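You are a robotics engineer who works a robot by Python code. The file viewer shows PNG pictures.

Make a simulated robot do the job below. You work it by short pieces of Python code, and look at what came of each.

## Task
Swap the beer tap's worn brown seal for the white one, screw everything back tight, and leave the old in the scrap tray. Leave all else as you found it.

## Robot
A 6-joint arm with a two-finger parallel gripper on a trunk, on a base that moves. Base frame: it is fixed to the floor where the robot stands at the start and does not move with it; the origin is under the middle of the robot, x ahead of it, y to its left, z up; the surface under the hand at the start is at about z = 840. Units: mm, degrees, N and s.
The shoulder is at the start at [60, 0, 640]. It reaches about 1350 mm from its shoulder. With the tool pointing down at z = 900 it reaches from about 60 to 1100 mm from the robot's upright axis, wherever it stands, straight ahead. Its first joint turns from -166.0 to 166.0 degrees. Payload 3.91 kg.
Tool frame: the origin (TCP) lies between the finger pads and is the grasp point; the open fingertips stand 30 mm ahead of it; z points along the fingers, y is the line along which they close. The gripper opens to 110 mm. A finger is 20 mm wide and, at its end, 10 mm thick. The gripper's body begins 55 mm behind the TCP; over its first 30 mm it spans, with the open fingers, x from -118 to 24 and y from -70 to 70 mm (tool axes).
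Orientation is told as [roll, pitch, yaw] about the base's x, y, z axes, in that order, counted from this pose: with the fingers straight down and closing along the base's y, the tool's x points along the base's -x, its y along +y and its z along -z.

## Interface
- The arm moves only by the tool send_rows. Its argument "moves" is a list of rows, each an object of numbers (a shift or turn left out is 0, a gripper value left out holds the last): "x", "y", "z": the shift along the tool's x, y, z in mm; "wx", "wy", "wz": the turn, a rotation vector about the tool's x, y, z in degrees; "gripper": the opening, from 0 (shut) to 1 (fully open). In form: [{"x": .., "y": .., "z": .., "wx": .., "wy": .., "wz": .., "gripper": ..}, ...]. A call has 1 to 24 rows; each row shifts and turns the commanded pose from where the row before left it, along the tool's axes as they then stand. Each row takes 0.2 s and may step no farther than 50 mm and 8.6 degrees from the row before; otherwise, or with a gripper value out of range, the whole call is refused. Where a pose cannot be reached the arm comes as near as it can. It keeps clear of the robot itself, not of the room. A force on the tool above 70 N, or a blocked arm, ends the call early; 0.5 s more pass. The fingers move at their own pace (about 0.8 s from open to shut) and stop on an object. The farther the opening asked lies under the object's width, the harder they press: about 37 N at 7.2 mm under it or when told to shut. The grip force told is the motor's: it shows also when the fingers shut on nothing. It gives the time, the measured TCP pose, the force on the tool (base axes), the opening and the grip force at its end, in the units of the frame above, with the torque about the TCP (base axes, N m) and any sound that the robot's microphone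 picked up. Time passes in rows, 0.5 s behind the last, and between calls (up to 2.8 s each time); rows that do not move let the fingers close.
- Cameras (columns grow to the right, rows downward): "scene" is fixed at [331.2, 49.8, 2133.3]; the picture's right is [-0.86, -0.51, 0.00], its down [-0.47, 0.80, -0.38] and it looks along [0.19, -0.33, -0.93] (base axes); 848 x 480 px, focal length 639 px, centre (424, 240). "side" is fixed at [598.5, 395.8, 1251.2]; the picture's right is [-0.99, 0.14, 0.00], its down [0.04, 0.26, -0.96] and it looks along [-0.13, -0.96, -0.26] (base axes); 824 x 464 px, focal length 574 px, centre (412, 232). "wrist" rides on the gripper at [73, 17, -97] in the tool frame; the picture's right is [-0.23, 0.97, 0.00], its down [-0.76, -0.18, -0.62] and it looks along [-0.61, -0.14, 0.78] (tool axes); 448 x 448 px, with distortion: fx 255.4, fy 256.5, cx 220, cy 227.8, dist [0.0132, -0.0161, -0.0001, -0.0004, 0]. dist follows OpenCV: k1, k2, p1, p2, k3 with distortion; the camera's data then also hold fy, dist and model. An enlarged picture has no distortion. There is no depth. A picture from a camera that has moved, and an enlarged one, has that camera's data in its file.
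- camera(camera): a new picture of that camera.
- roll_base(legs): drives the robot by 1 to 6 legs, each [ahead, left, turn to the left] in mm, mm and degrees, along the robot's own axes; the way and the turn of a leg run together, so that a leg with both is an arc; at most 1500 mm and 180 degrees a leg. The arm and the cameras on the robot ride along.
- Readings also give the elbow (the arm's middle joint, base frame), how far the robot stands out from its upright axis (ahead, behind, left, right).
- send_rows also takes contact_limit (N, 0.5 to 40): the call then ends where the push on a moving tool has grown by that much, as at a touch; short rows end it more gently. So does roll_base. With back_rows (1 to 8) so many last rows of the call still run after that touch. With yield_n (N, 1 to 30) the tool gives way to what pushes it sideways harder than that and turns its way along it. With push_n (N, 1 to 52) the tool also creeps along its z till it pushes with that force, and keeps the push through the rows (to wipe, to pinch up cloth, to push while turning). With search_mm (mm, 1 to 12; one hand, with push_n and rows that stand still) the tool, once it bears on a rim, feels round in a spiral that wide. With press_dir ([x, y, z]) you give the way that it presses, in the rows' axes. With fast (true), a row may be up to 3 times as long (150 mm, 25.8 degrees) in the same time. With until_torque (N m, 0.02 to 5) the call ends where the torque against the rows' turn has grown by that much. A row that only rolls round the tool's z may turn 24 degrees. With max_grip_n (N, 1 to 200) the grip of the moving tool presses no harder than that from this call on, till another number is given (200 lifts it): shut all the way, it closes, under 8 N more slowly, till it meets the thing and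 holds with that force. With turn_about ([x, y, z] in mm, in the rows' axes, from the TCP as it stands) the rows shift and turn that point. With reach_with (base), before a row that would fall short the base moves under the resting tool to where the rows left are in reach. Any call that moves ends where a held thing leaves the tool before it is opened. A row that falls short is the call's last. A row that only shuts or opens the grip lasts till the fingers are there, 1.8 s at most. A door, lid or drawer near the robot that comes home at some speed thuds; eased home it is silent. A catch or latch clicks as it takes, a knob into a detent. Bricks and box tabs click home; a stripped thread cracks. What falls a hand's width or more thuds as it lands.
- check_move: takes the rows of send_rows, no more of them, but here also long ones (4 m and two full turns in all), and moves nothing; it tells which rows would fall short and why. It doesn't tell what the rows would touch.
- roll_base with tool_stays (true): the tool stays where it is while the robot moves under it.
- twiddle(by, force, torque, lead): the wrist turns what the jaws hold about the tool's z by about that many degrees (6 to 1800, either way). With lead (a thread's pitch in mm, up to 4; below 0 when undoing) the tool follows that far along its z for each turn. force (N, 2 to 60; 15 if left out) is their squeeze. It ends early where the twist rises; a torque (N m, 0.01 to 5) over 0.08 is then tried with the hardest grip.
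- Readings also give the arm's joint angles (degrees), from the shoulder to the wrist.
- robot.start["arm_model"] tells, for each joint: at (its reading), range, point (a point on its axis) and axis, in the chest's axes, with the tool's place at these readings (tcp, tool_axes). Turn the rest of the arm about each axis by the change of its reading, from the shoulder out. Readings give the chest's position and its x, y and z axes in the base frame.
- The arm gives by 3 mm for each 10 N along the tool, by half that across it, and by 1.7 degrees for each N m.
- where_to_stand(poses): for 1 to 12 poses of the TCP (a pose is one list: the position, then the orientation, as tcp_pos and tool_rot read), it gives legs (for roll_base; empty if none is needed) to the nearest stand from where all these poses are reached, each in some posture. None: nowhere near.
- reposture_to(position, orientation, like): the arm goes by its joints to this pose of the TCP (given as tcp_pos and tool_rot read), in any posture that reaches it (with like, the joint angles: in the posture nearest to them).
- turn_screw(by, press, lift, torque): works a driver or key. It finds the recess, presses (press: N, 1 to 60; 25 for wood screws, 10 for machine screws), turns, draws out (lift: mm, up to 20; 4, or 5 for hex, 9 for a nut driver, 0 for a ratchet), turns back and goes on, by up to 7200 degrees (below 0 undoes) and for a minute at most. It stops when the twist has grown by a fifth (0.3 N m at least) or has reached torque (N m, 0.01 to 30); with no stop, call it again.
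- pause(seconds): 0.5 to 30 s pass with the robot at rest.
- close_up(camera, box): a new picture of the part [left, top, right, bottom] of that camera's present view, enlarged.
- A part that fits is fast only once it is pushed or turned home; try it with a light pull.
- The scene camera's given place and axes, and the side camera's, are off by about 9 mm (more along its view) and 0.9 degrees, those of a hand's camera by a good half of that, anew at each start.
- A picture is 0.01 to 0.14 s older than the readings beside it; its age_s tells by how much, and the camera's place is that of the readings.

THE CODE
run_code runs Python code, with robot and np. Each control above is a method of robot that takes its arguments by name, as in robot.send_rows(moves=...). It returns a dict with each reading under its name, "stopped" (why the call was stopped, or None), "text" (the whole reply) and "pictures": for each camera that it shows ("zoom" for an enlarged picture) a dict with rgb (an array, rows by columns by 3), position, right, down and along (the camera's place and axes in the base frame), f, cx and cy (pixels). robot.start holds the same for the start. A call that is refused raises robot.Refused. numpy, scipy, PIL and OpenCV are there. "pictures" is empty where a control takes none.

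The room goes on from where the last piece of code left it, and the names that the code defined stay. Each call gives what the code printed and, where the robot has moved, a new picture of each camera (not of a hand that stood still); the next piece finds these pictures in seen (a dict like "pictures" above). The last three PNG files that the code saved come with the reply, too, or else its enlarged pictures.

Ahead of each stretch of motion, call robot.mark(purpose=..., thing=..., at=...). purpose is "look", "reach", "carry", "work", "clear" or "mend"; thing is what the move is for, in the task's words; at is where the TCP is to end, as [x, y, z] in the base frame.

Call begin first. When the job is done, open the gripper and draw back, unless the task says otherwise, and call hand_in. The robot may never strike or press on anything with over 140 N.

Request:
begin()

```text
The code runs in /workdir/runs/start0.
clock: 0.0
tcp_pos: [419.4, -420.9, 1201.3]
tool_rot: [0.0, -0.1, 0.0]
force: [-1.0, 0.4, -0.8]
moment: [0.0, -0.01, 0.0]
opening: 110.4
gripper_force: 0.0
joint angles: [49.6, -1.6, 0.0, 77.9, 0.1, 103.6, -49.6]
elbow: [78.7, -22.5, 1232.2]
robot x, y, heading: [1.5, -0.5, 0.0]
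stands out: [544.0, 305.0, 305.0, 491.0]
chest position: [60.4, -2.5, 639.0]
chest axes: [[1.0, 0.0, -0.0021], [0.0, 1.0, 0.0014], [0.0021, -0.0014, 1.0]]
at 0 s; pictures: scene, wrist, side
```

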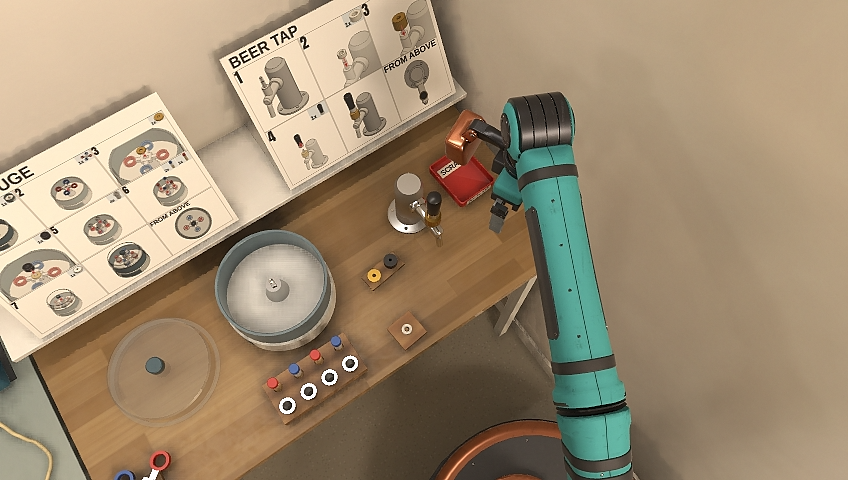

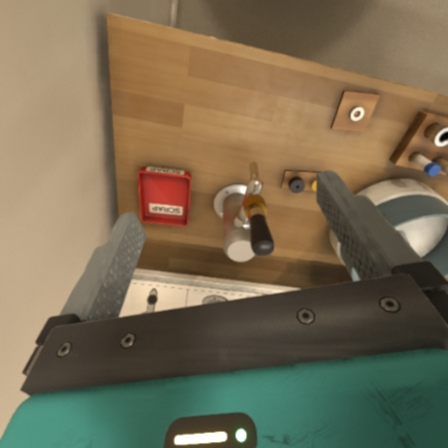

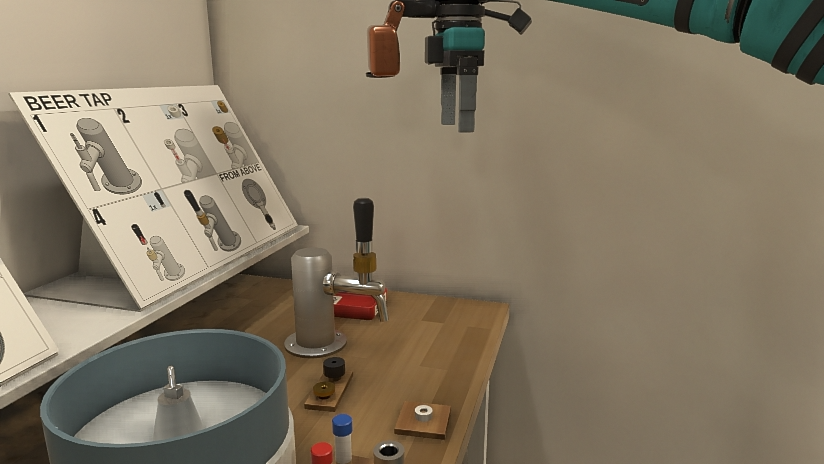

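```python
from PIL import Image
import cv2
def sv(p,name):
    Image.fromarray(p['rgb']).save(name)
def zoom(cam,box,name=None):
    r=robot.close_up(camera=cam,box=box)
    p=r['pictures']['zoom']
    if name: sv(p,name)
    return p
a=zoom('scene',[215,0,475,195],'a.png')
b=zoom('side',[0,80,320,320],'b.png')
c=zoom('side',[280,185,440,365],'c.png')
print(a['rgb'].shape,{k:v for k,v in a.items() if k!='rgb'})
print(robot.start.keys()); print(robot.start['arm_model'])
```

```text
(480, 848, 3) {'position': array([ 331.2,   49.8, 2133.3]), 'right': array([-0.8594, -0.5113,  0.    ]), 'down': array([-0.4733,  0.7955, -0.3785]), 'along': array([ 0.1935, -0.3253, -0.9256]), 'f': 1572.1, 'cx': 618.5, 'cy': 590.8, 'age_s': 0.061}
dict_keys(['stopped', 'text', 'clock', 'tcp_pos', 'tool_rot', 'force', 'moment', 'opening', 'gripper_force', 'joint angles', 'elbow', 'robot x, y, heading', 'stands out', 'chest position', 'chest axes', 'pictures', 'arm_model'])
{'at': [49.64, -1.63, 0.0, 77.93, 0.08, 103.63, -49.61], 'range': [[-164.0, 164.0], [-84.0, 118.0], [0.0, 0.0], [2.0, 147.0], [-164.0, 164.0], [-115.0, 115.0], [-172.0, 172.0]], 'point': [[-1.1, 0.7, -149.3], [-1.4, 0.9, 0.7], [-5.0, 5.0, 178.4], [16.4, -20.6, 594.6], [119.3, -141.8, 681.4], [353.2, -417.1, 770.4], [353.5, -417.2, 700.4]], 'axis': [[0.0021, -0.0014, -1.0], [0.762, 0.6476, 0.0007], [0.0, 0.0, 0.0], [0.762, 0.6476, 0.0007], [0.6287, -0.74, 0.2392], [0.7618, 0.6478, 0.002], [0.0039, -0.0015, -1.0]], 'slides': [False, False, False, False, False, False, False], 'tcp': [354.0, -417.4, 565.4], 'tool_axes': [[-1.0, 0.0002, -0.0039], [0.0002, 1.0, -0.0015], [0.0039, -0.0015, -1.0]]}
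at 0 s; pictures: a.png, b.png, c.png
```

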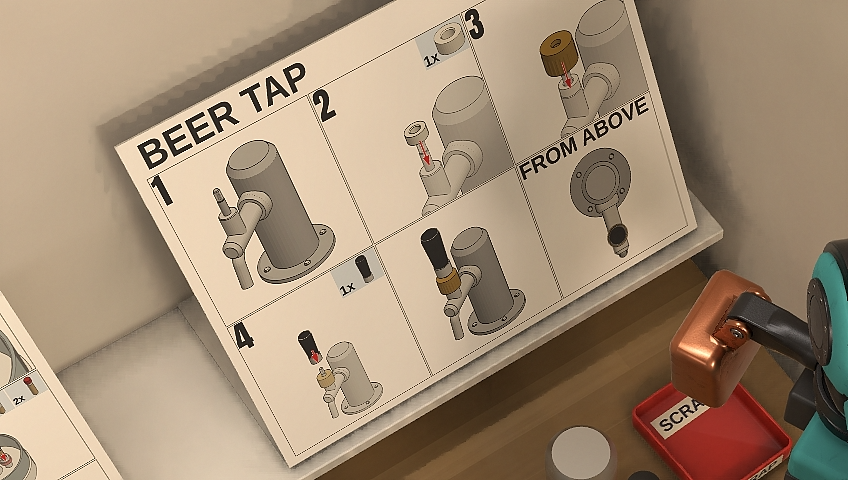

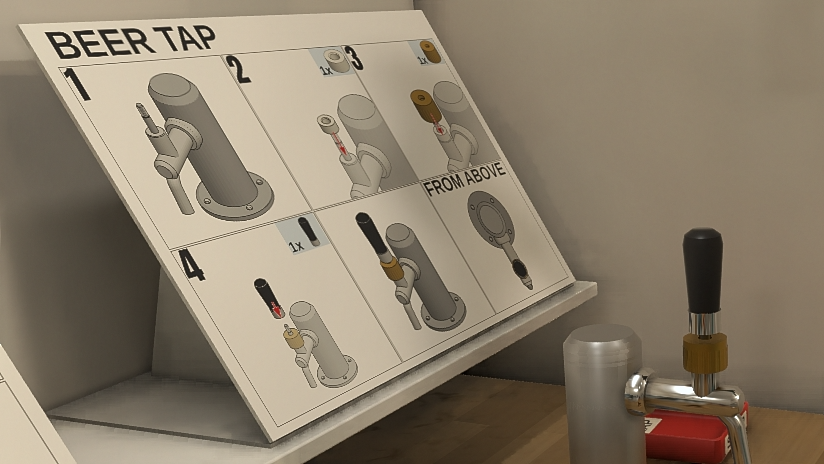

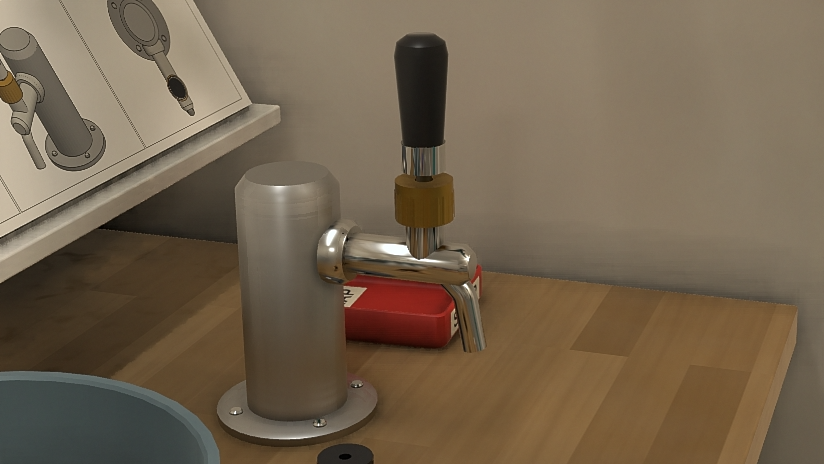

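```python
a=zoom('scene',[310,0,440,80],'a.png')
b=zoom('scene',[360,165,480,255],'b.png')
c=zoom('scene',[345,245,455,355],'c.png')
```

```text
at 0 s; pictures: a.png, b.png, c.png
```

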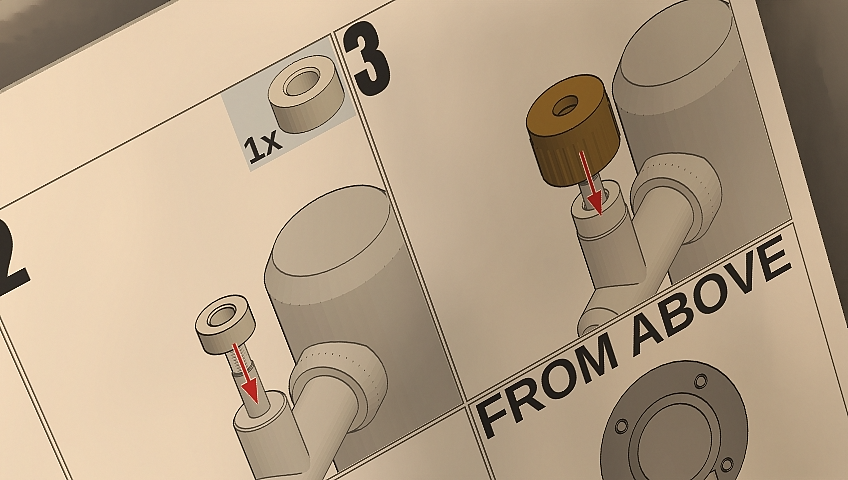

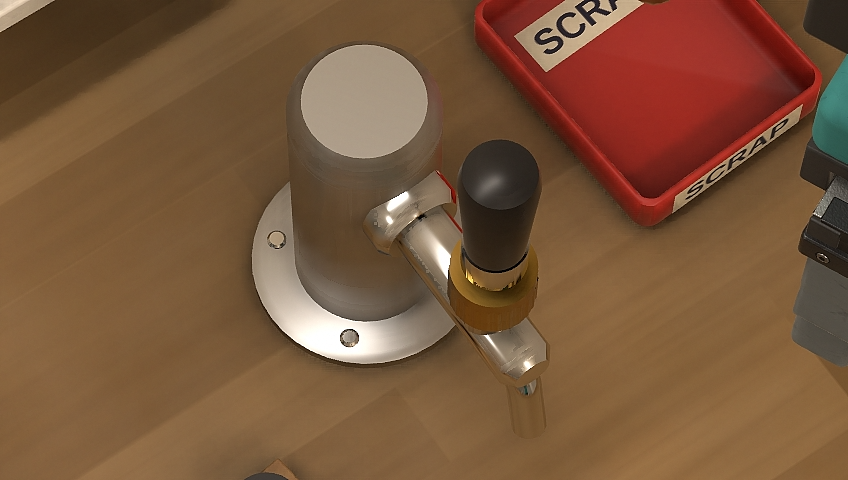

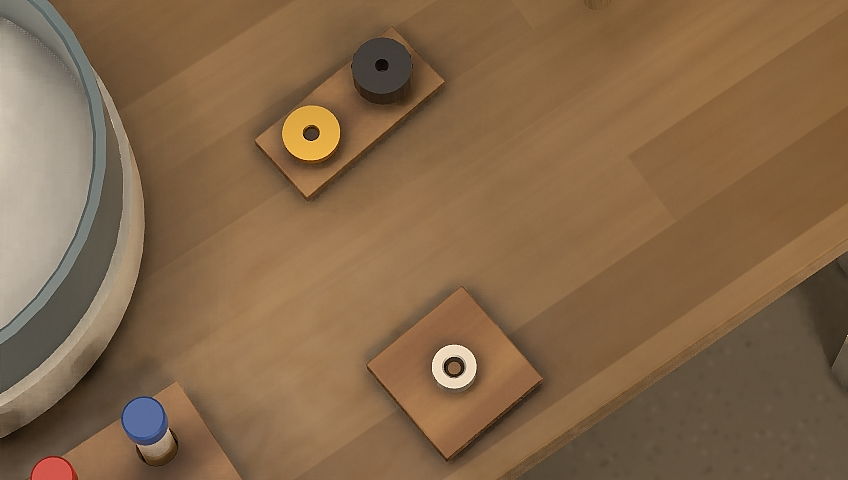

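```python
d=zoom('side',[320,190,410,310],'a.png')
e=zoom('side',[370,385,480,450],'b.png')
f=zoom('wrist',[200,150,320,270],'c.png')
```

```text
at 0 s; pictures: a.png, b.png, c.png
```

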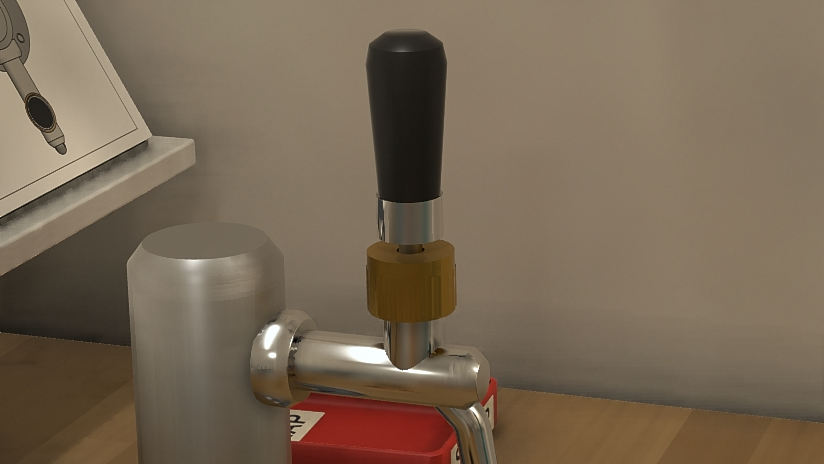

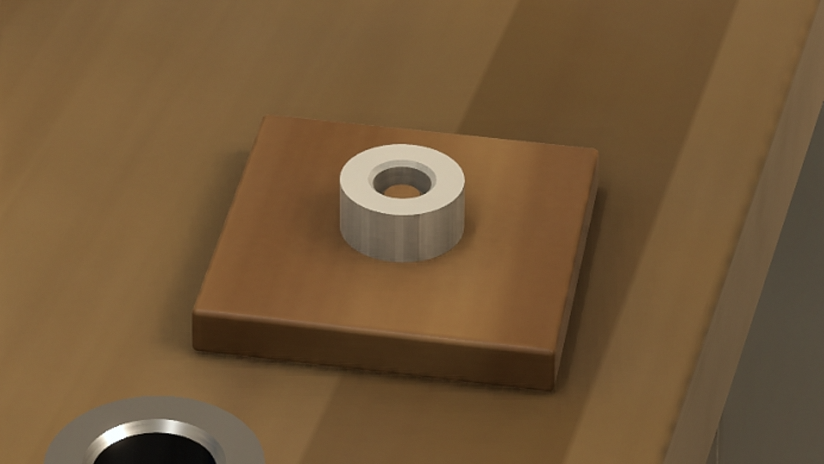

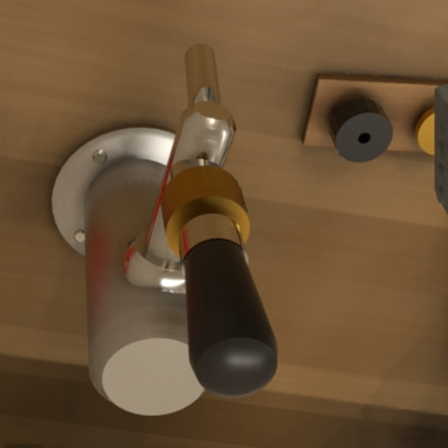

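```python
from scipy.spatial.transform import Rotation as Rot
np.set_printoptions(precision=2,suppress=True)
def ray(p,u,v):
    if 'dist' in p and p.get('dist') is not None:
        K=np.array([[p['f'],0,p['cx']],[0,p.get('fy',p['f']),p['cy']],[0,0,1]])
        x,y=cv2.undistortPoints(np.array([[[u,v]]],float),K,np.array(p['dist']))[0,0]
    else:
        x=(u-p['cx'])/p['f']; y=(v-p['cy'])/p.get('fy',p['f'])
    d=np.array(p['right'])*x+np.array(p['down'])*y+np.array(p['along'])
    return np.array(p['position'],float),d/np.linalg.norm(d)
def tri(rs):
    A=np.zeros((3,3));B=np.zeros(3)
    for o,d in rs:
        M=np.eye(3)-np.outer(d,d);A+=M;B+=M@o
    X=np.linalg.solve(A,B)
    return X,[round(float(np.linalg.norm(np.cross(X-o,d))),1) for o,d in rs]
def atz(r,z):
    o,d=r; return o+d*(z-o[2])/d[2]
def proj(p,X):
    v=np.array(X,float)-p['position']; z=v@p['along']
    return np.array([p['cx']+p['f']*(v@p['right'])/z,p['cy']+p.get('fy',p['f'])*(v@p['down'])/z])
S0=robot.start['pictures']
print({k:v for k,v in S0['wrist'].items() if k!='rgb'})
print({k:v for k,v in f.items() if k!='rgb'})
print('handle top',tri([ray(b,500,168),ray(d,406,35),ray(f,236,367)]))
print('tower top',tri([ray(b,364,101),ray(d,205,241),ray(f,155,376)]))
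print('seal',tri([ray(c,454,366),ray(e,402,179),ray(S0['wrist'],357,114)]))
g=zoom('side',[420,50,500,140],'a.png')
h=zoom('scene',[470,170,550,245],'b.png')
i=zoom('wrist',[310,75,400,165],'c.png')
```

```text
{'position': array([ 346.8, -403.7, 1298.6]), 'right': array([0.23, 0.97, 0.  ]), 'down': array([ 0.76, -0.18,  0.62]), 'along': array([ 0.61, -0.14, -0.78]), 'f': 255.4, 'cx': 220.0, 'cy': 227.8, 'fy': 256.5, 'dist': array([ 0.01, -0.02, -0.  , -0.  ,  0.  ]), 'model': 'radial', 'age_s': 0.031}
{'position': array([ 346.8, -403.7, 1298.6]), 'right': array([0.23, 0.97, 0.  ]), 'down': array([ 0.76, -0.18,  0.62]), 'along': array([ 0.61, -0.14, -0.78]), 'f': 954.7, 'cx': 74.5, 'cy': 290.0, 'age_s': 0.031}
handle top (array([ 564.55, -401.02, 1081.34]), [14.1, 9.2, 6.2])
tower top (array([ 642.36, -435.65,  996.23]), [13.9, 9.6, 5.2])
seal (array([ 511.5 , -210.46,  861.44]), [15.4, 12.5, 4.0])
at 0 s; pictures: a.png, b.png, c.png
```

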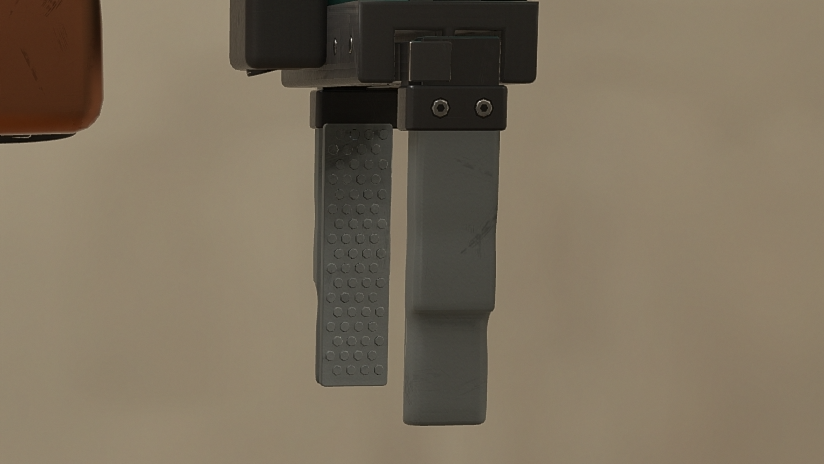

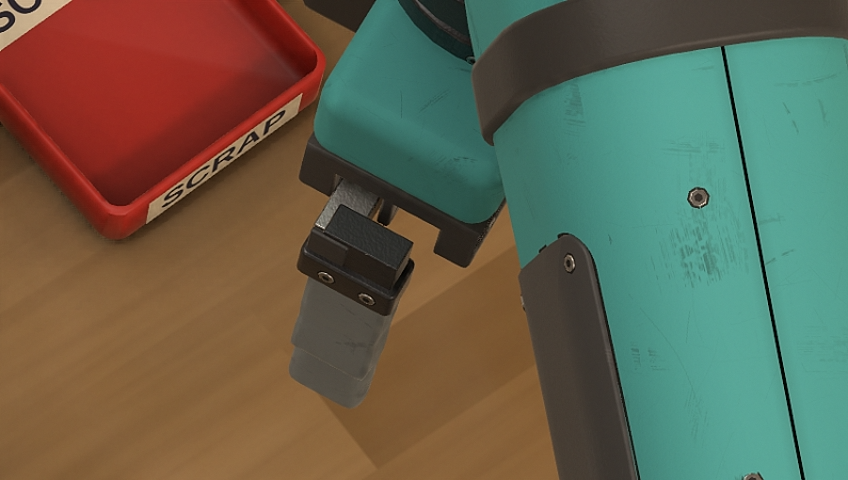

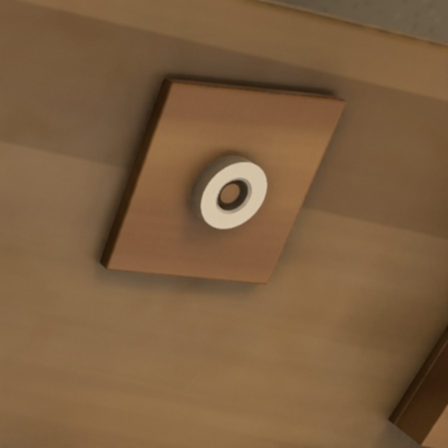

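```python
j=zoom('side',[275,325,375,415],'a.png')
k=zoom('side',[470,280,540,330],'b.png')
l=zoom('wrist',[90,0,170,80],'c.png')
```

```text
at 0 s; pictures: a.png, b.png, c.png
```

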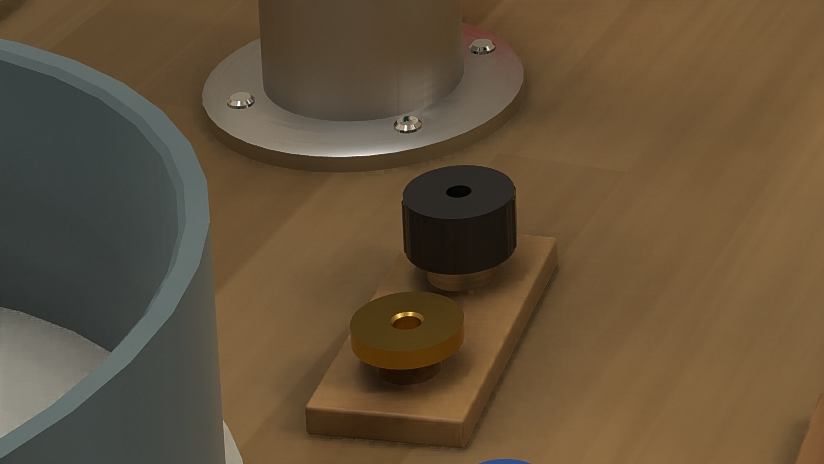

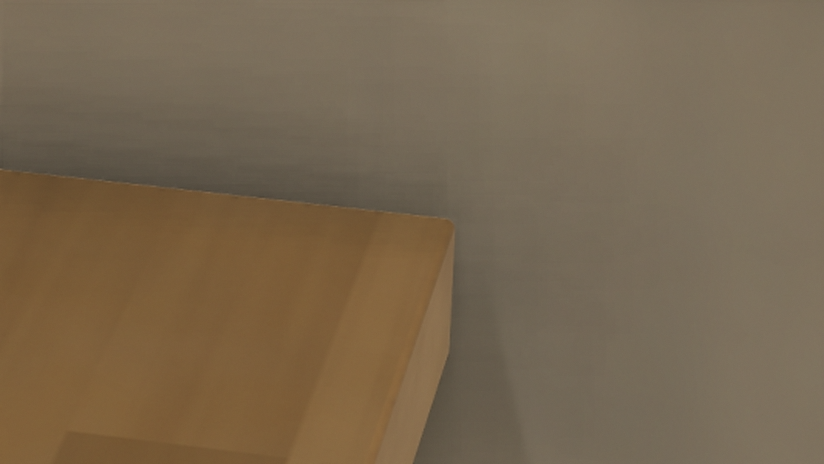

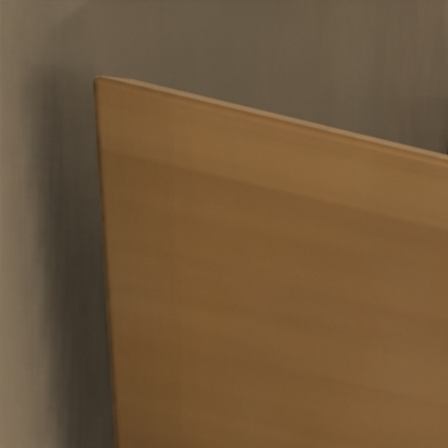

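```python
m=zoom('wrist',[85,195,165,275],'a.png')
n=zoom('wrist',[295,155,375,235],'b.png')
o=zoom('wrist',[380,110,448,185],'c.png')
```

```text
at 0 s; pictures: a.png, b.png, c.png
```

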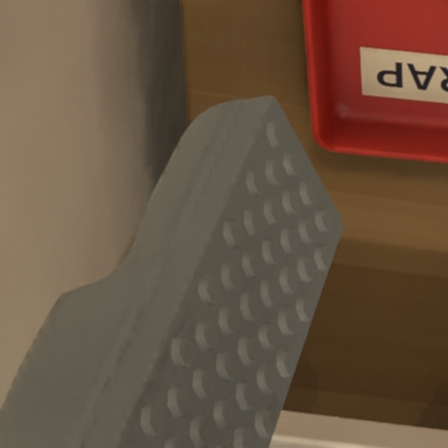

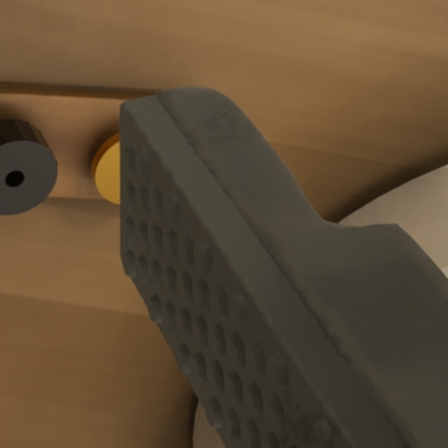

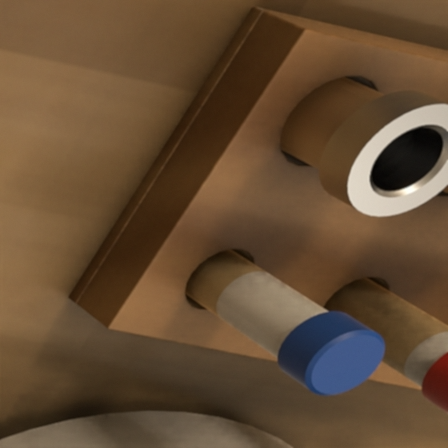

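```python
q=zoom('side',[300,400,410,464],'a.png')
s=zoom('scene',[255,325,375,425],'b.png')
t=zoom('wrist',[125,155,205,235],'c.png')
```

```text
at 0 s; pictures: a.png, b.png, c.png
```

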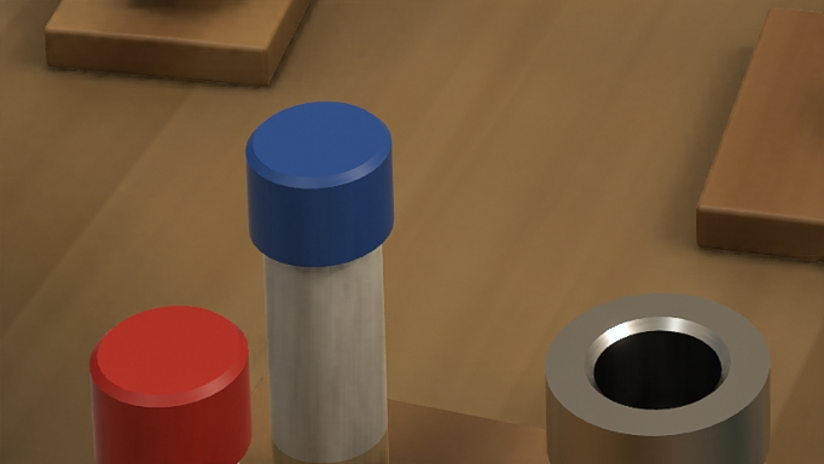

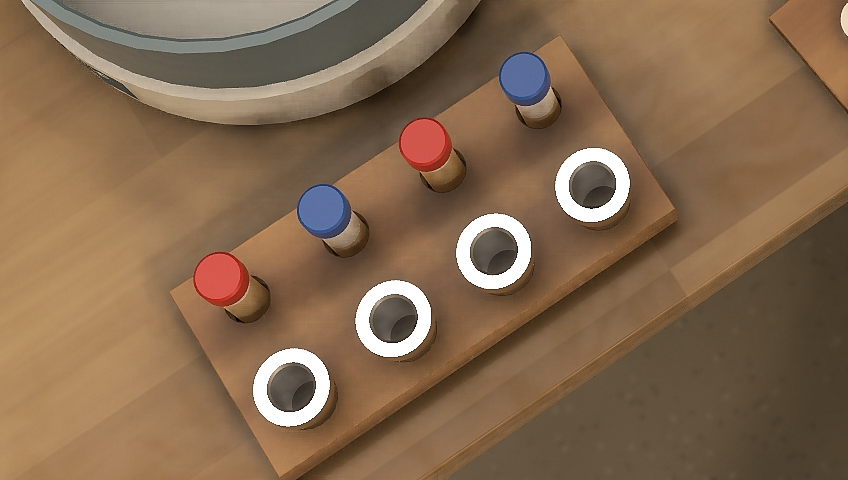

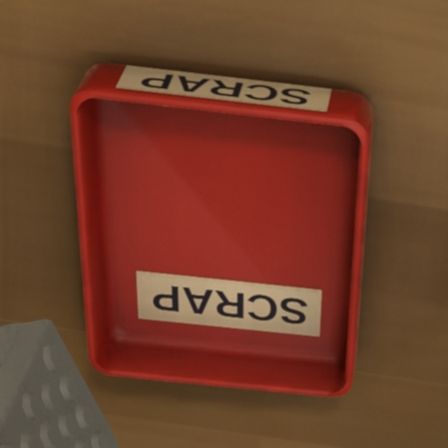

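```python
from scipy.optimize import least_squares
D0=np.diag([-1.,1,-1])
def Rtool(rot): return Rot.from_euler('xyz',rot,degrees=True).as_matrix()@D0
def meta(p): return {k:v for k,v in p.items() if k!='rgb'}
CAM={'scene':np.zeros(6),'side':np.zeros(6),'wrist':np.zeros(6)}
def fix(p,cam,c6=None):
    c6=CAM[cam] if c6 is None else c6
    R=np.array([p['right'],p['down'],p['along']],float).T
    U,_,Vt=np.linalg.svd(R);R=U@Vt
    R2=R@Rot.from_rotvec(np.radians(c6[3:])).as_matrix()
    z=meta(p); z.update(position=np.array(p['position'])+R@c6[:3],right=R2[:,0],down=R2[:,1],along=R2[:,2])
    return z
OBS=[] # name, cam, pic, u, v, sigma(px)
def ob(name,cam,p,u,v,s=1.5): OBS.append((name,cam,meta(p),u,v,s))
TOBS=[] # tool points: name, pose, cam, pic,u,v,s
TP={} # name: (prior, sigma)
def tob(name,st,cam,p,u,v,s=2,off=(0,0,0)): TOBS.append((name,np.array(st['tcp_pos']),Rtool(st['tool_rot']),cam,meta(p),u,v,s,np.array(off,float)))
st0=robot.start
ob('htop','scene',b,500,168,4);ob('htop','side',d,406,35,3);ob('htop','wrist',f,236,367,4)
ob('ttop','scene',b,364,101);ob('ttop','side',d,205,241);ob('ttop','wrist',f,155,376,2)
ob('seal','scene',c,454,366.5);ob('seal','side',e,402,179);ob('seal','wrist',i,233.5,195)
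ob('bk','scene',c,381.5,65);ob('bk','side',j,458.5,191);ob('bk','wrist',f,363.5,137.5)
ob('yk','scene',c,311,133);ob('yk','side',j,407,320)
ob('blue','scene',s,524,76);ob('blue','side',q,319,139);ob('blue','wrist',o,347,361)
ob('red','scene',s,425,142);ob('red','side',q,170,350)
ob('buck','scene',s,592,185);ob('buck','side',q,657,364);ob('buck','wrist',o,409,160,2)
ob('corner','side',k,454,221,3);ob('corner','wrist',l,96,81,3)
ob('sb1','scene',c,462,287,2.5);ob('sb1','side',e,599,149,3);ob('sb1','wrist',i,172,82,3)
```

```text
at 0 s; pictures: none, as the robot has not moved
```

```python
OBS=[x for x in OBS if x[0]!='sb1']
for nm,pc,pe,pi in [('sb1',(462,287),(264,116),(107,268)),('sb2',(543,378),(599,149),(172,82)),('sb3',(447,456),(555,353),(345,100)),('sb4',(367,367),(192,314),(268,283))]:
    ob(nm,'scene',c,*pc,2.5);ob(nm,'side',e,*pe,3);ob(nm,'wrist',i,*pi,3)
ob('sc1','scene',b,277,239);ob('sc1','side',j,241,97)
ob('sc2','scene',b,349,337);ob('sc2','side',j,408,120)
ob('sc3','wrist',f,100,157);ob('sc3','side',j,482,43)
TP['tip']=(np.array([0,0,30.]),np.array([0.05,0.05,0.7]))
hw=55.2
tob('tip',st0,'wrist',m,273,96,4,(9.7,-hw,0));tob('tip',st0,'wrist',m,343,224,4,(-9.7,-hw,0))
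tob('tip',st0,'wrist',n,121,102,4,(9.7,hw,0));tob('tip',st0,'wrist',n,122,262,4,(-9.7,hw,0))
tob('tip',st0,'side',g,321,386,2,(-9.7,-hw,0));tob('tip',st0,'side',g,386,386,2,(9.7,-hw,0))
TP['scr']=(np.array([0,72,-50.]),np.array([0.2,6,10]))
tob('scr',st0,'side',g,462,107,1.5);tob('scr',st0,'scene',h,346.5,288,1.5)
ZP={} # name:(z,sigma)
EXTRA=[]
def bundle(verbose=True):
    names=sorted({x[0] for x in OBS}); names=[n_ for n_ in names if sum(x[0]==n_ for x in OBS)>1]
    tn=sorted(TP)
    X0=[tri([ray(fix(x[2],x[1]),x[3],x[4]) for x in OBS if x[0]==n_])[0] for n_ in names]
    cams=['scene','side','wrist']
    x0=np.concatenate([CAM[c_] for c_ in cams]+X0+[TP[n_][0] for n_ in tn])
    def unpack(x):
        C={c_:x[6*i_:6*i_+6] for i_,c_ in enumerate(cams)}
        P={n_:x[18+3*i_:21+3*i_] for i_,n_ in enumerate(names+tn)}
        return C,P
    def res(x,lab=None):
        C,P=unpack(x);r=[]
        for c_ in cams:
            k_=0.55 if c_=='wrist' else 1
            r+=list(C[c_]/(k_*np.array([5,5,9,.6,.6,.6])))
        for n_,cam,p,u,v,s_ in OBS:
            if n_ in P:
                e_=(proj(fix(p,cam,C[cam]),P[n_])-[u,v]); r+=list(e_/s_)
                if lab is not None and np.abs(e_/s_).max()>1.5: print(' res',n_,cam,e_)
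        for n_,pos,R,cam,p,u,v,s_,off in TOBS:
            e_=(proj(fix(p,cam,C[cam]),pos+R@(P[n_]+off))-[u,v]); r+=list(e_/s_)
            if lab is not None and np.abs(e_/s_).max()>1.5: print(' res',n_,cam,e_)
        for n_ in tn: r+=list((P[n_]-TP[n_][0])/TP[n_][1])
        for fn in EXTRA: r+=list(np.atleast_1d(fn(P)))
        return np.array(r)
    sol=least_squares(res,x0,loss='soft_l1',f_scale=2)
    C,P=unpack(sol.x)
    for c_ in cams: CAM[c_]=C[c_].copy()
    cov=np.linalg.inv(sol.jac.T@sol.jac); sd=np.sqrt(np.diag(cov)); Cs,Ps=unpack(sd)
    if verbose:
        res(sol.x,1); print('cost',sol.cost)
        for c_ in cams: print(c_,C[c_],Cs[c_])
        for n_ in P: print(n_,P[n_],Ps[n_])
    return P
P=bundle()
```

```text
cost 13.147863439298131
scene [ 1.49  2.78  0.59 -0.59  0.95 -0.3 ] [3.37 4.13 6.08 0.21 0.18 0.19]
side [ 1.77  4.13 14.37  0.02 -0.07 -0.14] [2.43 3.62 5.07 0.22 0.15 0.22]
wrist [ -3.11  -7.48 -10.67   0.1   -0.     0.46] [0.78 0.8  0.79 0.23 0.24 0.16]
bk [ 601.7  -314.33  875.6 ] [1.8  1.61 2.36]
blue [ 593.88 -106.66  923.93] [1.95 2.23 2.46]
buck [551.09 -87.19 899.24] [1.9  2.33 2.6 ]
corner [ 286.76 -549.09  845.42] [1.5  1.76 2.48]
htop [ 553.39 -401.35 1076.43] [1.29 1.31 1.59]
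red [612.97 -64.92 923.4 ] [2.12 2.48 2.66]
sb1 [ 516.15 -246.15  851.49] [1.7  1.8  2.57]
sb2 [ 460.5  -227.8   851.73] [1.62 1.79 2.58]
sb3 [ 479.16 -172.77  851.06] [1.74 2.02 2.68]
sb4 [ 534.82 -190.56  851.13] [1.83 2.01 2.67]
sc1 [ 664.32 -422.31  853.36] [2.05 1.85 2.47]
sc2 [ 616.02 -400.07  853.86] [1.85 1.76 2.42]
sc3 [ 594.17 -449.06  853.54] [1.72 1.75 2.4 ]
seal [ 497.8  -209.37  860.72] [1.64 1.78 2.51]
ttop [ 629.66 -435.74  991.77] [1.57 1.37 1.77]
yk [ 614.82 -270.54  864.91] [1.94 1.91 2.5 ]
scr [  0.01  69.91 -47.57] [0.19 1.46 1.  ]
tip [-0.    0.   29.81] [0.05 0.05 0.7 ]
at 0 s; pictures: none, as the robot has not moved
```

```python
def onaxis(p,cam,u,v,xy):
    o_,d_=ray(fix(p,cam),u,v)
    nrm=np.array([xy[0]-o_[0],xy[1]-o_[1],0]);nrm/=np.linalg.norm(nrm)
    tt=((np.array([xy[0],xy[1],0])-o_)@nrm)/(d_@nrm)
    return o_+tt*d_
AX=P['htop'][:2]
for nm,u,v in [('top',406,35),('wl',366,62),('wr',447,62),('fl',377,196),('fr',442,196),('bl',378,237),('br',443,237),('cl',366,251),('cr',455,251),('cbl',368,310),('cbr',457,310),('nl',384,335),('nr',443,335),('body',400,370)]:
    print(nm,onaxis(d,'side',u,v,AX))
for nm,u,v in [('t1',75,95),('t2',368,120),('t3',350,393),('t4',92,372)]:
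    print(nm,atz(ray(fix(t,'wrist'),u,v),868))
d2=zoom('side',[335,225,395,295],'a.png')
a2=zoom('scene',[245,45,325,125],'b.png')
a3=zoom('scene',[275,120,345,180],'c.png')
```

```text
top [ 553.59 -401.36 1076.91]
wl [ 568.14 -402.13 1067.21]
wr [ 539.03 -400.59 1066.71]
fl [ 565.38 -401.99 1016.86]
fr [ 541.64 -400.73 1016.32]
bl [ 565.38 -401.99 1001.13]
br [ 541.52 -400.72 1000.55]
cl [ 569.91 -402.23  995.84]
cr [ 537.18 -400.49  995.02]
cbl [ 569.74 -402.22  972.85]
cbr [ 536.77 -400.47  971.94]
nl [ 564.06 -401.92  962.85]
nr [ 542.13 -400.76  962.22]
body [ 558.41 -401.62  948.79]
t1 [ 505.57 -596.64  868.  ]
t2 [ 536.96 -505.81  868.  ]
t3 [ 645.31 -547.24  868.  ]
t4 [ 612.55 -638.78  868.  ]
at 0 s; pictures: a.png, b.png, c.png
```

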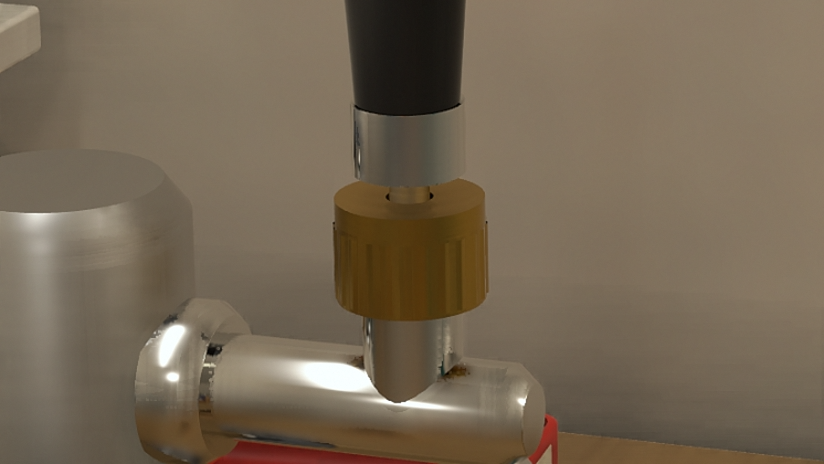

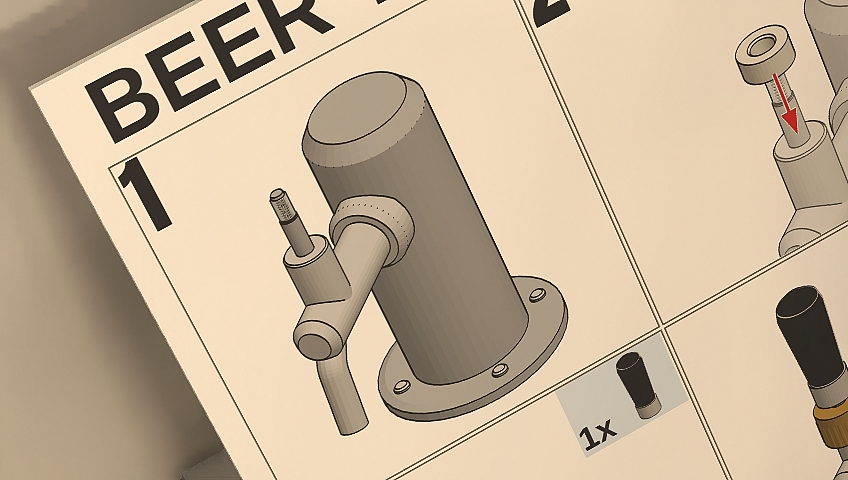

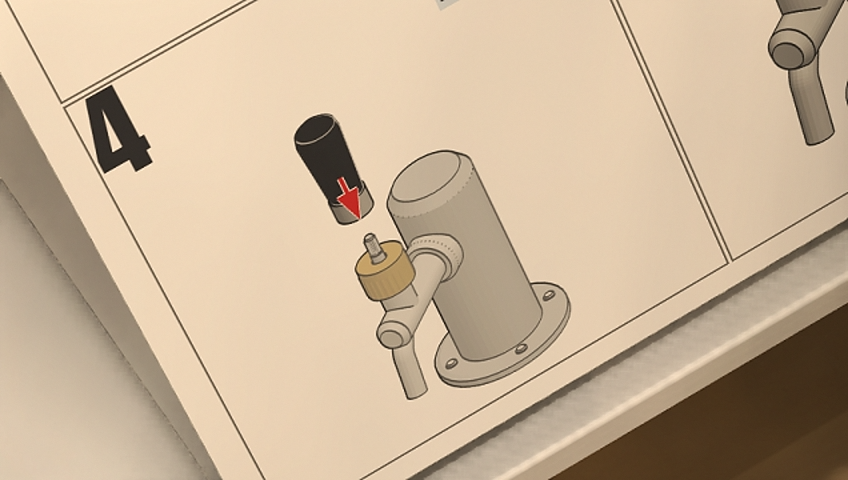

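```python
sc=fix(S0['scene'],'scene');sd_=fix(S0['side'],'side')
print('board LR',tri([ray(sc,457,93),ray(sd_,297,226)]),'LL',tri([ray(sc,291,190),ray(sd_,141,309)]),'UL',tri([ray(sc,219,59),ray(sd_,10,93)]))
ST=robot.start
def show(r):
    print({k_:r[k_] for k_ in ['clock','tcp_pos','tool_rot','force','moment','opening','gripper_force','joint angles','stopped'] if k_ in r})
def keep(r,full=False):
    global ST
    ST=r
    if full: print(r['text'])
    else: show(r)
    return r
def path_rows(pts,rot=None,grip=None,vmax=40,rad=40,start=None,grip_span=(0,1),acc=12):
    s_=ST if start is None else start
    p0=np.array(s_['tcp_pos'],float);R0=Rtool(s_['tool_rot']);R1=R0 if rot is None else Rtool(rot)
    W=[p0]+[np.array(x,float) for x in pts]
    dense=[W[0]]
    for a_ in range(1,len(W)-1):
        u=W[a_-1]-W[a_];v=W[a_+1]-W[a_];lu=np.linalg.norm(u);lv=np.linalg.norm(v)
        rr=rad[a_-1] if hasattr(rad,'__len__') else rad
        A=W[a_]+u/lu*min(rr,lu*(1 if a_==1 else .5));B=W[a_]+v/lv*min(rr,lv*(1 if a_==len(W)-2 else .5))
        for t_ in np.linspace(0,1,20): dense.append((1-t_)**2*A+2*t_*(1-t_)*W[a_]+t_**2*B)
    dense.append(W[-1]);dense=np.array(dense)
    L=np.r_[0,np.cumsum(np.linalg.norm(np.diff(dense,axis=0),axis=1))]
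    rv=Rot.from_matrix(R0.T@R1).as_rotvec();ang=np.degrees(np.linalg.norm(rv))
    for N in range(1,25):
        w=np.minimum(np.minimum(np.arange(1,N+1),np.arange(N,0,-1))*acc,vmax).astype(float)
        if w.sum()>=L[-1] and ang*w.max()/w.sum()<=8: break
    fr=np.cumsum(w)/w.sum()
    rows=[];pp=p0;Rp=R0;g0=min(1,s_['opening']/110)
    for x in fr:
        p=np.array([np.interp(x*L[-1],L,dense[:,a_]) for a_ in range(3)]);R=R0@Rot.from_rotvec(rv*x).as_matrix()
        dp=Rp.T@(p-pp);dw=np.degrees(Rot.from_matrix(Rp.T@R).as_rotvec())
        row=dict(zip(['x','y','z','wx','wy','wz'],map(float,np.r_[dp,dw])))
        if grip is not None and x>=grip_span[0]:
            y=min(1,(x-grip_span[0])/(grip_span[1]-grip_span[0])); row['gripper']=float(np.clip(g0+(grip/110-g0)*y,0,1))
        rows.append(row);pp=p;Rp=R
    return rows
def go(pts,rot=(0,0,0),grip=None,vmax=40,rad=40,grip_span=(0,1),acc=12,full=False,**kw):
    return keep(robot.send_rows(moves=path_rows(pts,rot,grip,vmax,rad,None,grip_span,acc),**kw),full)
robot.mark(purpose='reach',thing='tap handle',at=[553.4,-401.4,1120])
r=go([[553.4,-401.4,1175],[553.4,-401.4,1120]],grip=52,rad=50)
```

```text
board LR (array([ 662.93, -688.41,  966.75]), [2.2, 2.2]) LL (array([ 833.57, -312.3 ,  965.25]), [0.4, 0.4]) UL (array([ 969.98, -373.36, 1222.37]), [0.7, 0.7])
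{'clock': 2.8, 'tcp_pos': [550.1, -401.1, 1119.9], 'tool_rot': [0.1, -0.1, -0.1], 'force': [0.5, 0.0, 0.3], 'moment': [-0.01, 0.03, -0.01], 'opening': 51.6, 'gripper_force': 0.0, 'joint angles': [39.3, 4.3, 0.0, 80.0, 0.2, 95.7, -39.2], 'stopped': None}
at 3 s; pictures: scene, wrist, side
```

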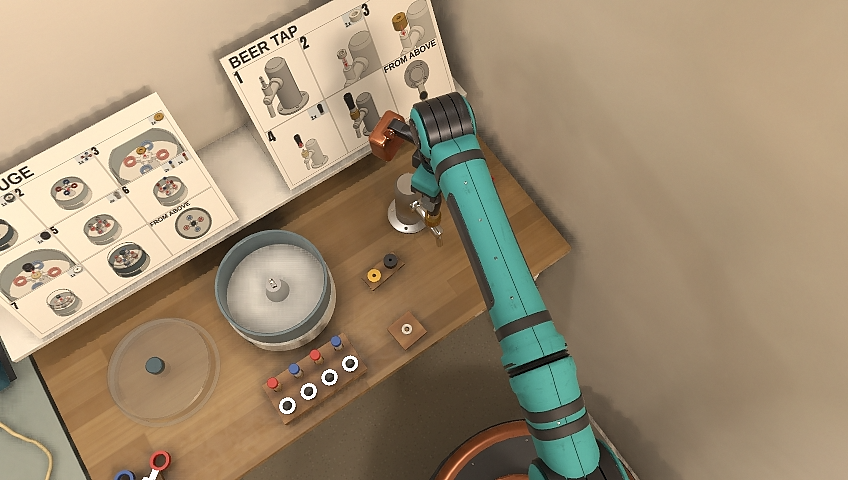

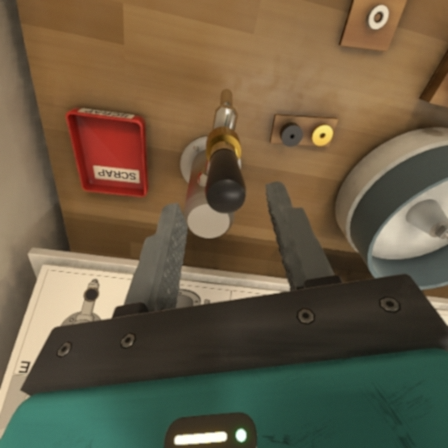

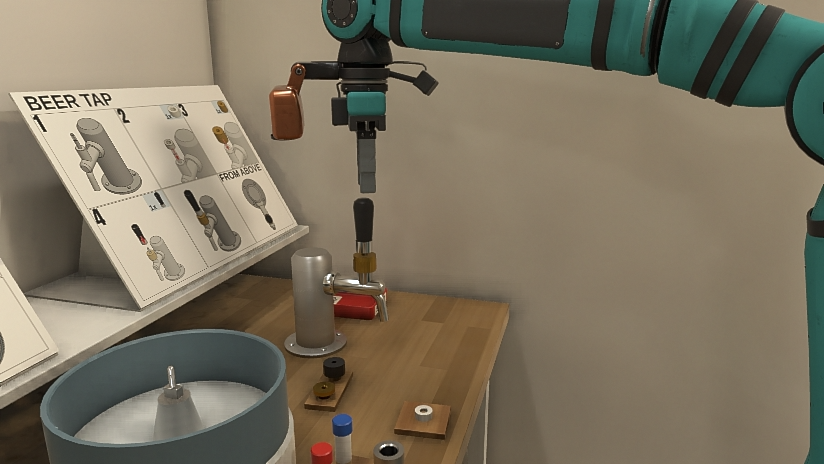

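```python
print(r['text'])
st1=r
w1=zoom('wrist',[150,110,300,260],'a.png')
s1=zoom('side',[325,115,405,225],'b.png')
w2=zoom('wrist',[265,0,415,150],'c.png')
print(meta(w1))
```

```text
clock: 2.8
tcp_pos: [550.1, -401.1, 1119.9]
tool_rot: [0.1, -0.1, -0.1]
force: [0.5, 0.0, 0.3]
moment: [-0.01, 0.03, -0.01]
opening: 51.6
gripper_force: 0.0
joint angles: [39.3, 4.3, 0.0, 80.0, 0.2, 95.7, -39.2]
elbow: [131.6, -58.3, 1227.5]
joints allow a turn about the tool's z of: [210.0, -130.0]
robot x, y, heading: [1.5, -0.5, 0.0]
stands out: [675.0, 305.0, 305.0, 463.0]
chest position: [60.8, -2.6, 639.0]
chest axes: [[1.0, 0.0, -0.0028], [0.0, 1.0, 0.0015], [0.0028, -0.0015, 1.0]]
{'position': array([ 478.2, -383.2, 1218.1]), 'right': array([0.23, 0.97, 0.  ]), 'down': array([ 0.76, -0.18,  0.62]), 'along': array([ 0.61, -0.14, -0.78]), 'f': 763.7, 'cx': 208.9, 'cy': 350.9, 'age_s': 0.017}
at 3 s; pictures: a.png, b.png, c.png
```

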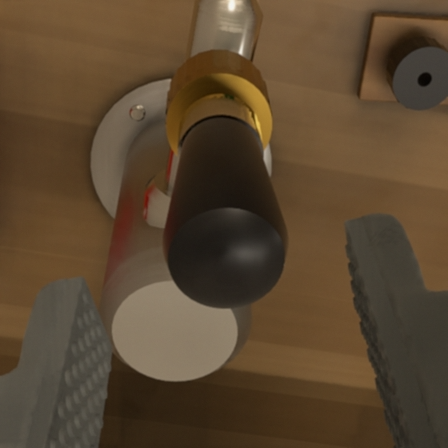

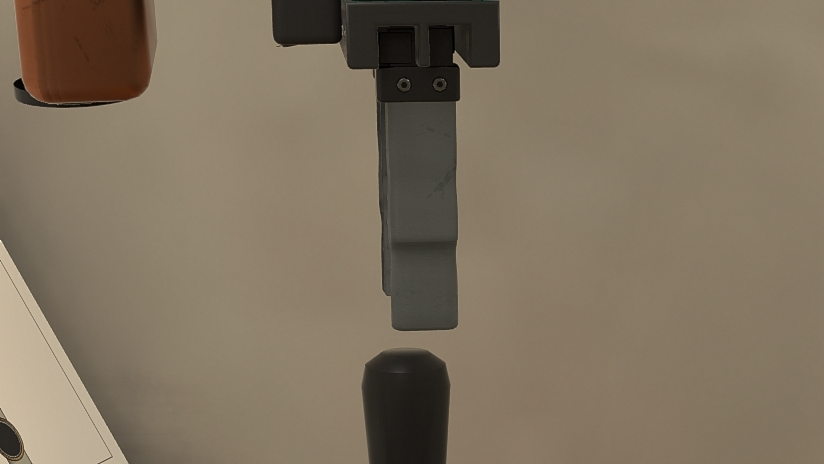

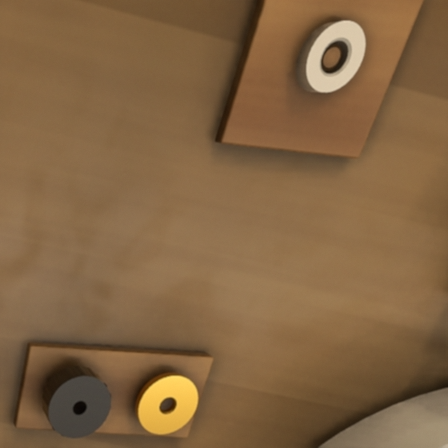

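```python
c1=zoom('scene',[385,165,475,245],'a.png')
w3=zoom('wrist',[140,180,215,255],'b.png')
w4=zoom('wrist',[245,165,320,240],'c.png')
```

```text
at 3 s; pictures: a.png, b.png, c.png
```

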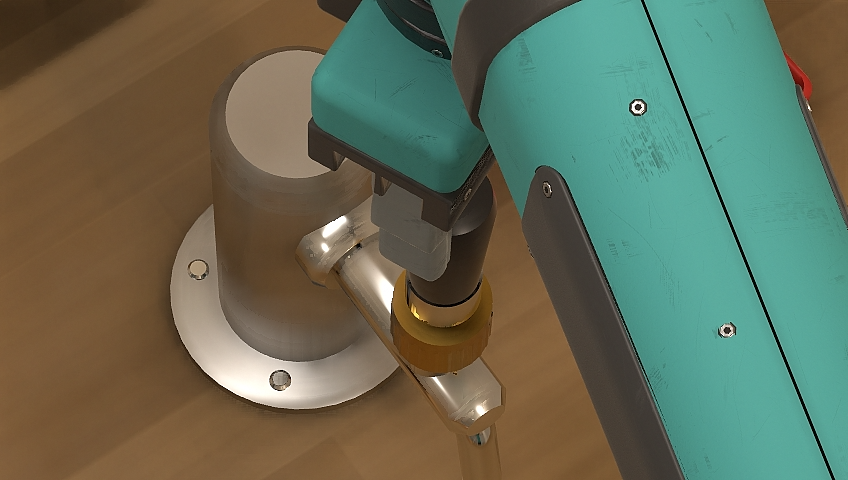

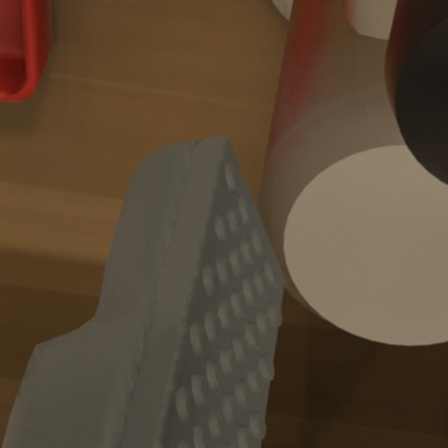

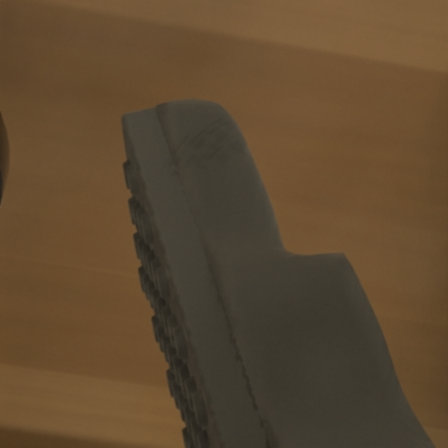

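```python
ob('ttop','wrist',w1,175,330,2.5);ob('sc3','wrist',w1,137.5,114,2);ob('bk','wrist',w1,424.5,79,1.5)
ob('yk','wrist',w2,168,405,1.5);ob('seal','wrist',w2,335.5,56,2);ob('sb1','wrist',w2,222,142,3);ob('sb4','wrist',w2,358,157,3)
ob('htop','wrist',w1,226,262,6)
hw=25.8
tob('tip',st1,'wrist',w3,227,136,4,(9.7,-hw,0));tob('tip',st1,'wrist',w3,283,278,4,(-9.7,-hw,0))
tob('tip',st1,'wrist',w4,122,115,4,(9.7,hw,0))
tob('scr',st1,'side',s1,421.5,84.5,1.5,(0,hw-55.2,0))
tob('tip',st1,'side',s1,385,296,3,(-9.7,-hw,0))
P=bundle()
for s_ in (st0,st1):
    p=s_['pictures']['wrist'];R=Rtool(s_['tool_rot'])
    print(R.T@(p['position']-s_['tcp_pos']),(R.T@p['along']).round(4).tolist())
def fk(st):
    M=robot.start['arm_model'];T=np.eye(4)
    for a0,a1,pt,ax in zip(M['at'],st['joint angles'],M['point'],M['axis']):
        if np.linalg.norm(ax)<.5: continue
        R=Rot.from_rotvec(np.radians(a1-a0)*np.array(ax)/np.linalg.norm(ax)).as_matrix();J=np.eye(4);J[:3,:3]=R;J[:3,3]=np.array(pt)-R@pt;T=T@J
    C=np.array(st['chest axes']).T
    return st['chest position']+C@(T[:3,:3]@M['tcp']+T[:3,3])
print(fk(st0),fk(st1))
print(meta(seen['wrist']))
```

```text
res tip wrist [ 0.13 -8.08]
 res tip wrist [-16.38  -5.52]
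cost 30.3927046357352
scene [ 1.08  2.3  -9.84 -0.68  0.87 -0.34] [3.09 3.7  3.67 0.17 0.15 0.15]
side [ 1.71  6.41  4.77  0.03 -0.1  -0.15] [1.9  3.3  2.38 0.22 0.13 0.12]
wrist [ -3.97  -7.74 -11.01   0.17   0.21   0.5 ] [0.5  0.64 0.77 0.15 0.15 0.15]
bk [ 603.69 -312.08  872.14] [0.77 0.94 1.39]
blue [ 595.59 -102.34  920.85] [0.95 1.26 1.55]
buck [552.33 -82.63 895.93] [1.01 1.33 1.61]
corner [ 285.81 -549.19  841.85] [1.05 1.57 1.72]
htop [ 554.69 -400.43 1074.77] [0.87 0.91 1.37]
red [614.88 -60.28 920.19] [1.02 1.5  1.76]
sb1 [ 517.23 -243.32  847.7 ] [0.91 1.17 1.49]
sb2 [ 460.83 -224.9   847.87] [0.98 1.28 1.52]
sb3 [ 479.65 -169.21  847.22] [1.04 1.35 1.59]
sb4 [ 536.04 -187.26  847.22] [0.96 1.25 1.54]
sc1 [ 666.95 -420.91  849.8 ] [0.92 1.33 1.64]
sc2 [ 618.15 -398.52  850.28] [0.84 1.28 1.57]
sc3 [ 596.09 -447.99  849.93] [0.83 1.15 1.52]
seal [ 498.58 -206.21  856.98] [0.88 1.11 1.41]
ttop [ 631.84 -434.89  989.27] [0.72 0.81 1.24]
yk [ 616.98 -268.04  861.22] [0.83 1.   1.44]
scr [ -0.02  71.14 -48.36] [0.19 1.28 0.93]
tip [-0.    0.   29.84] [0.05 0.05 0.7 ]
[ 72.43  17.2  -97.43] [-0.6044, -0.1397, 0.7844]
Traceback (most recent call last):
  File "code14", line 12, in <module>
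    p=s_['pictures']['wrist'];R=Rtool(s_['tool_rot'])
      ~~~~~~~~~~~~~~^^^^^^^^^
KeyError: 'wrist'
at 3 s; pictures: none, as the robot has not moved
```

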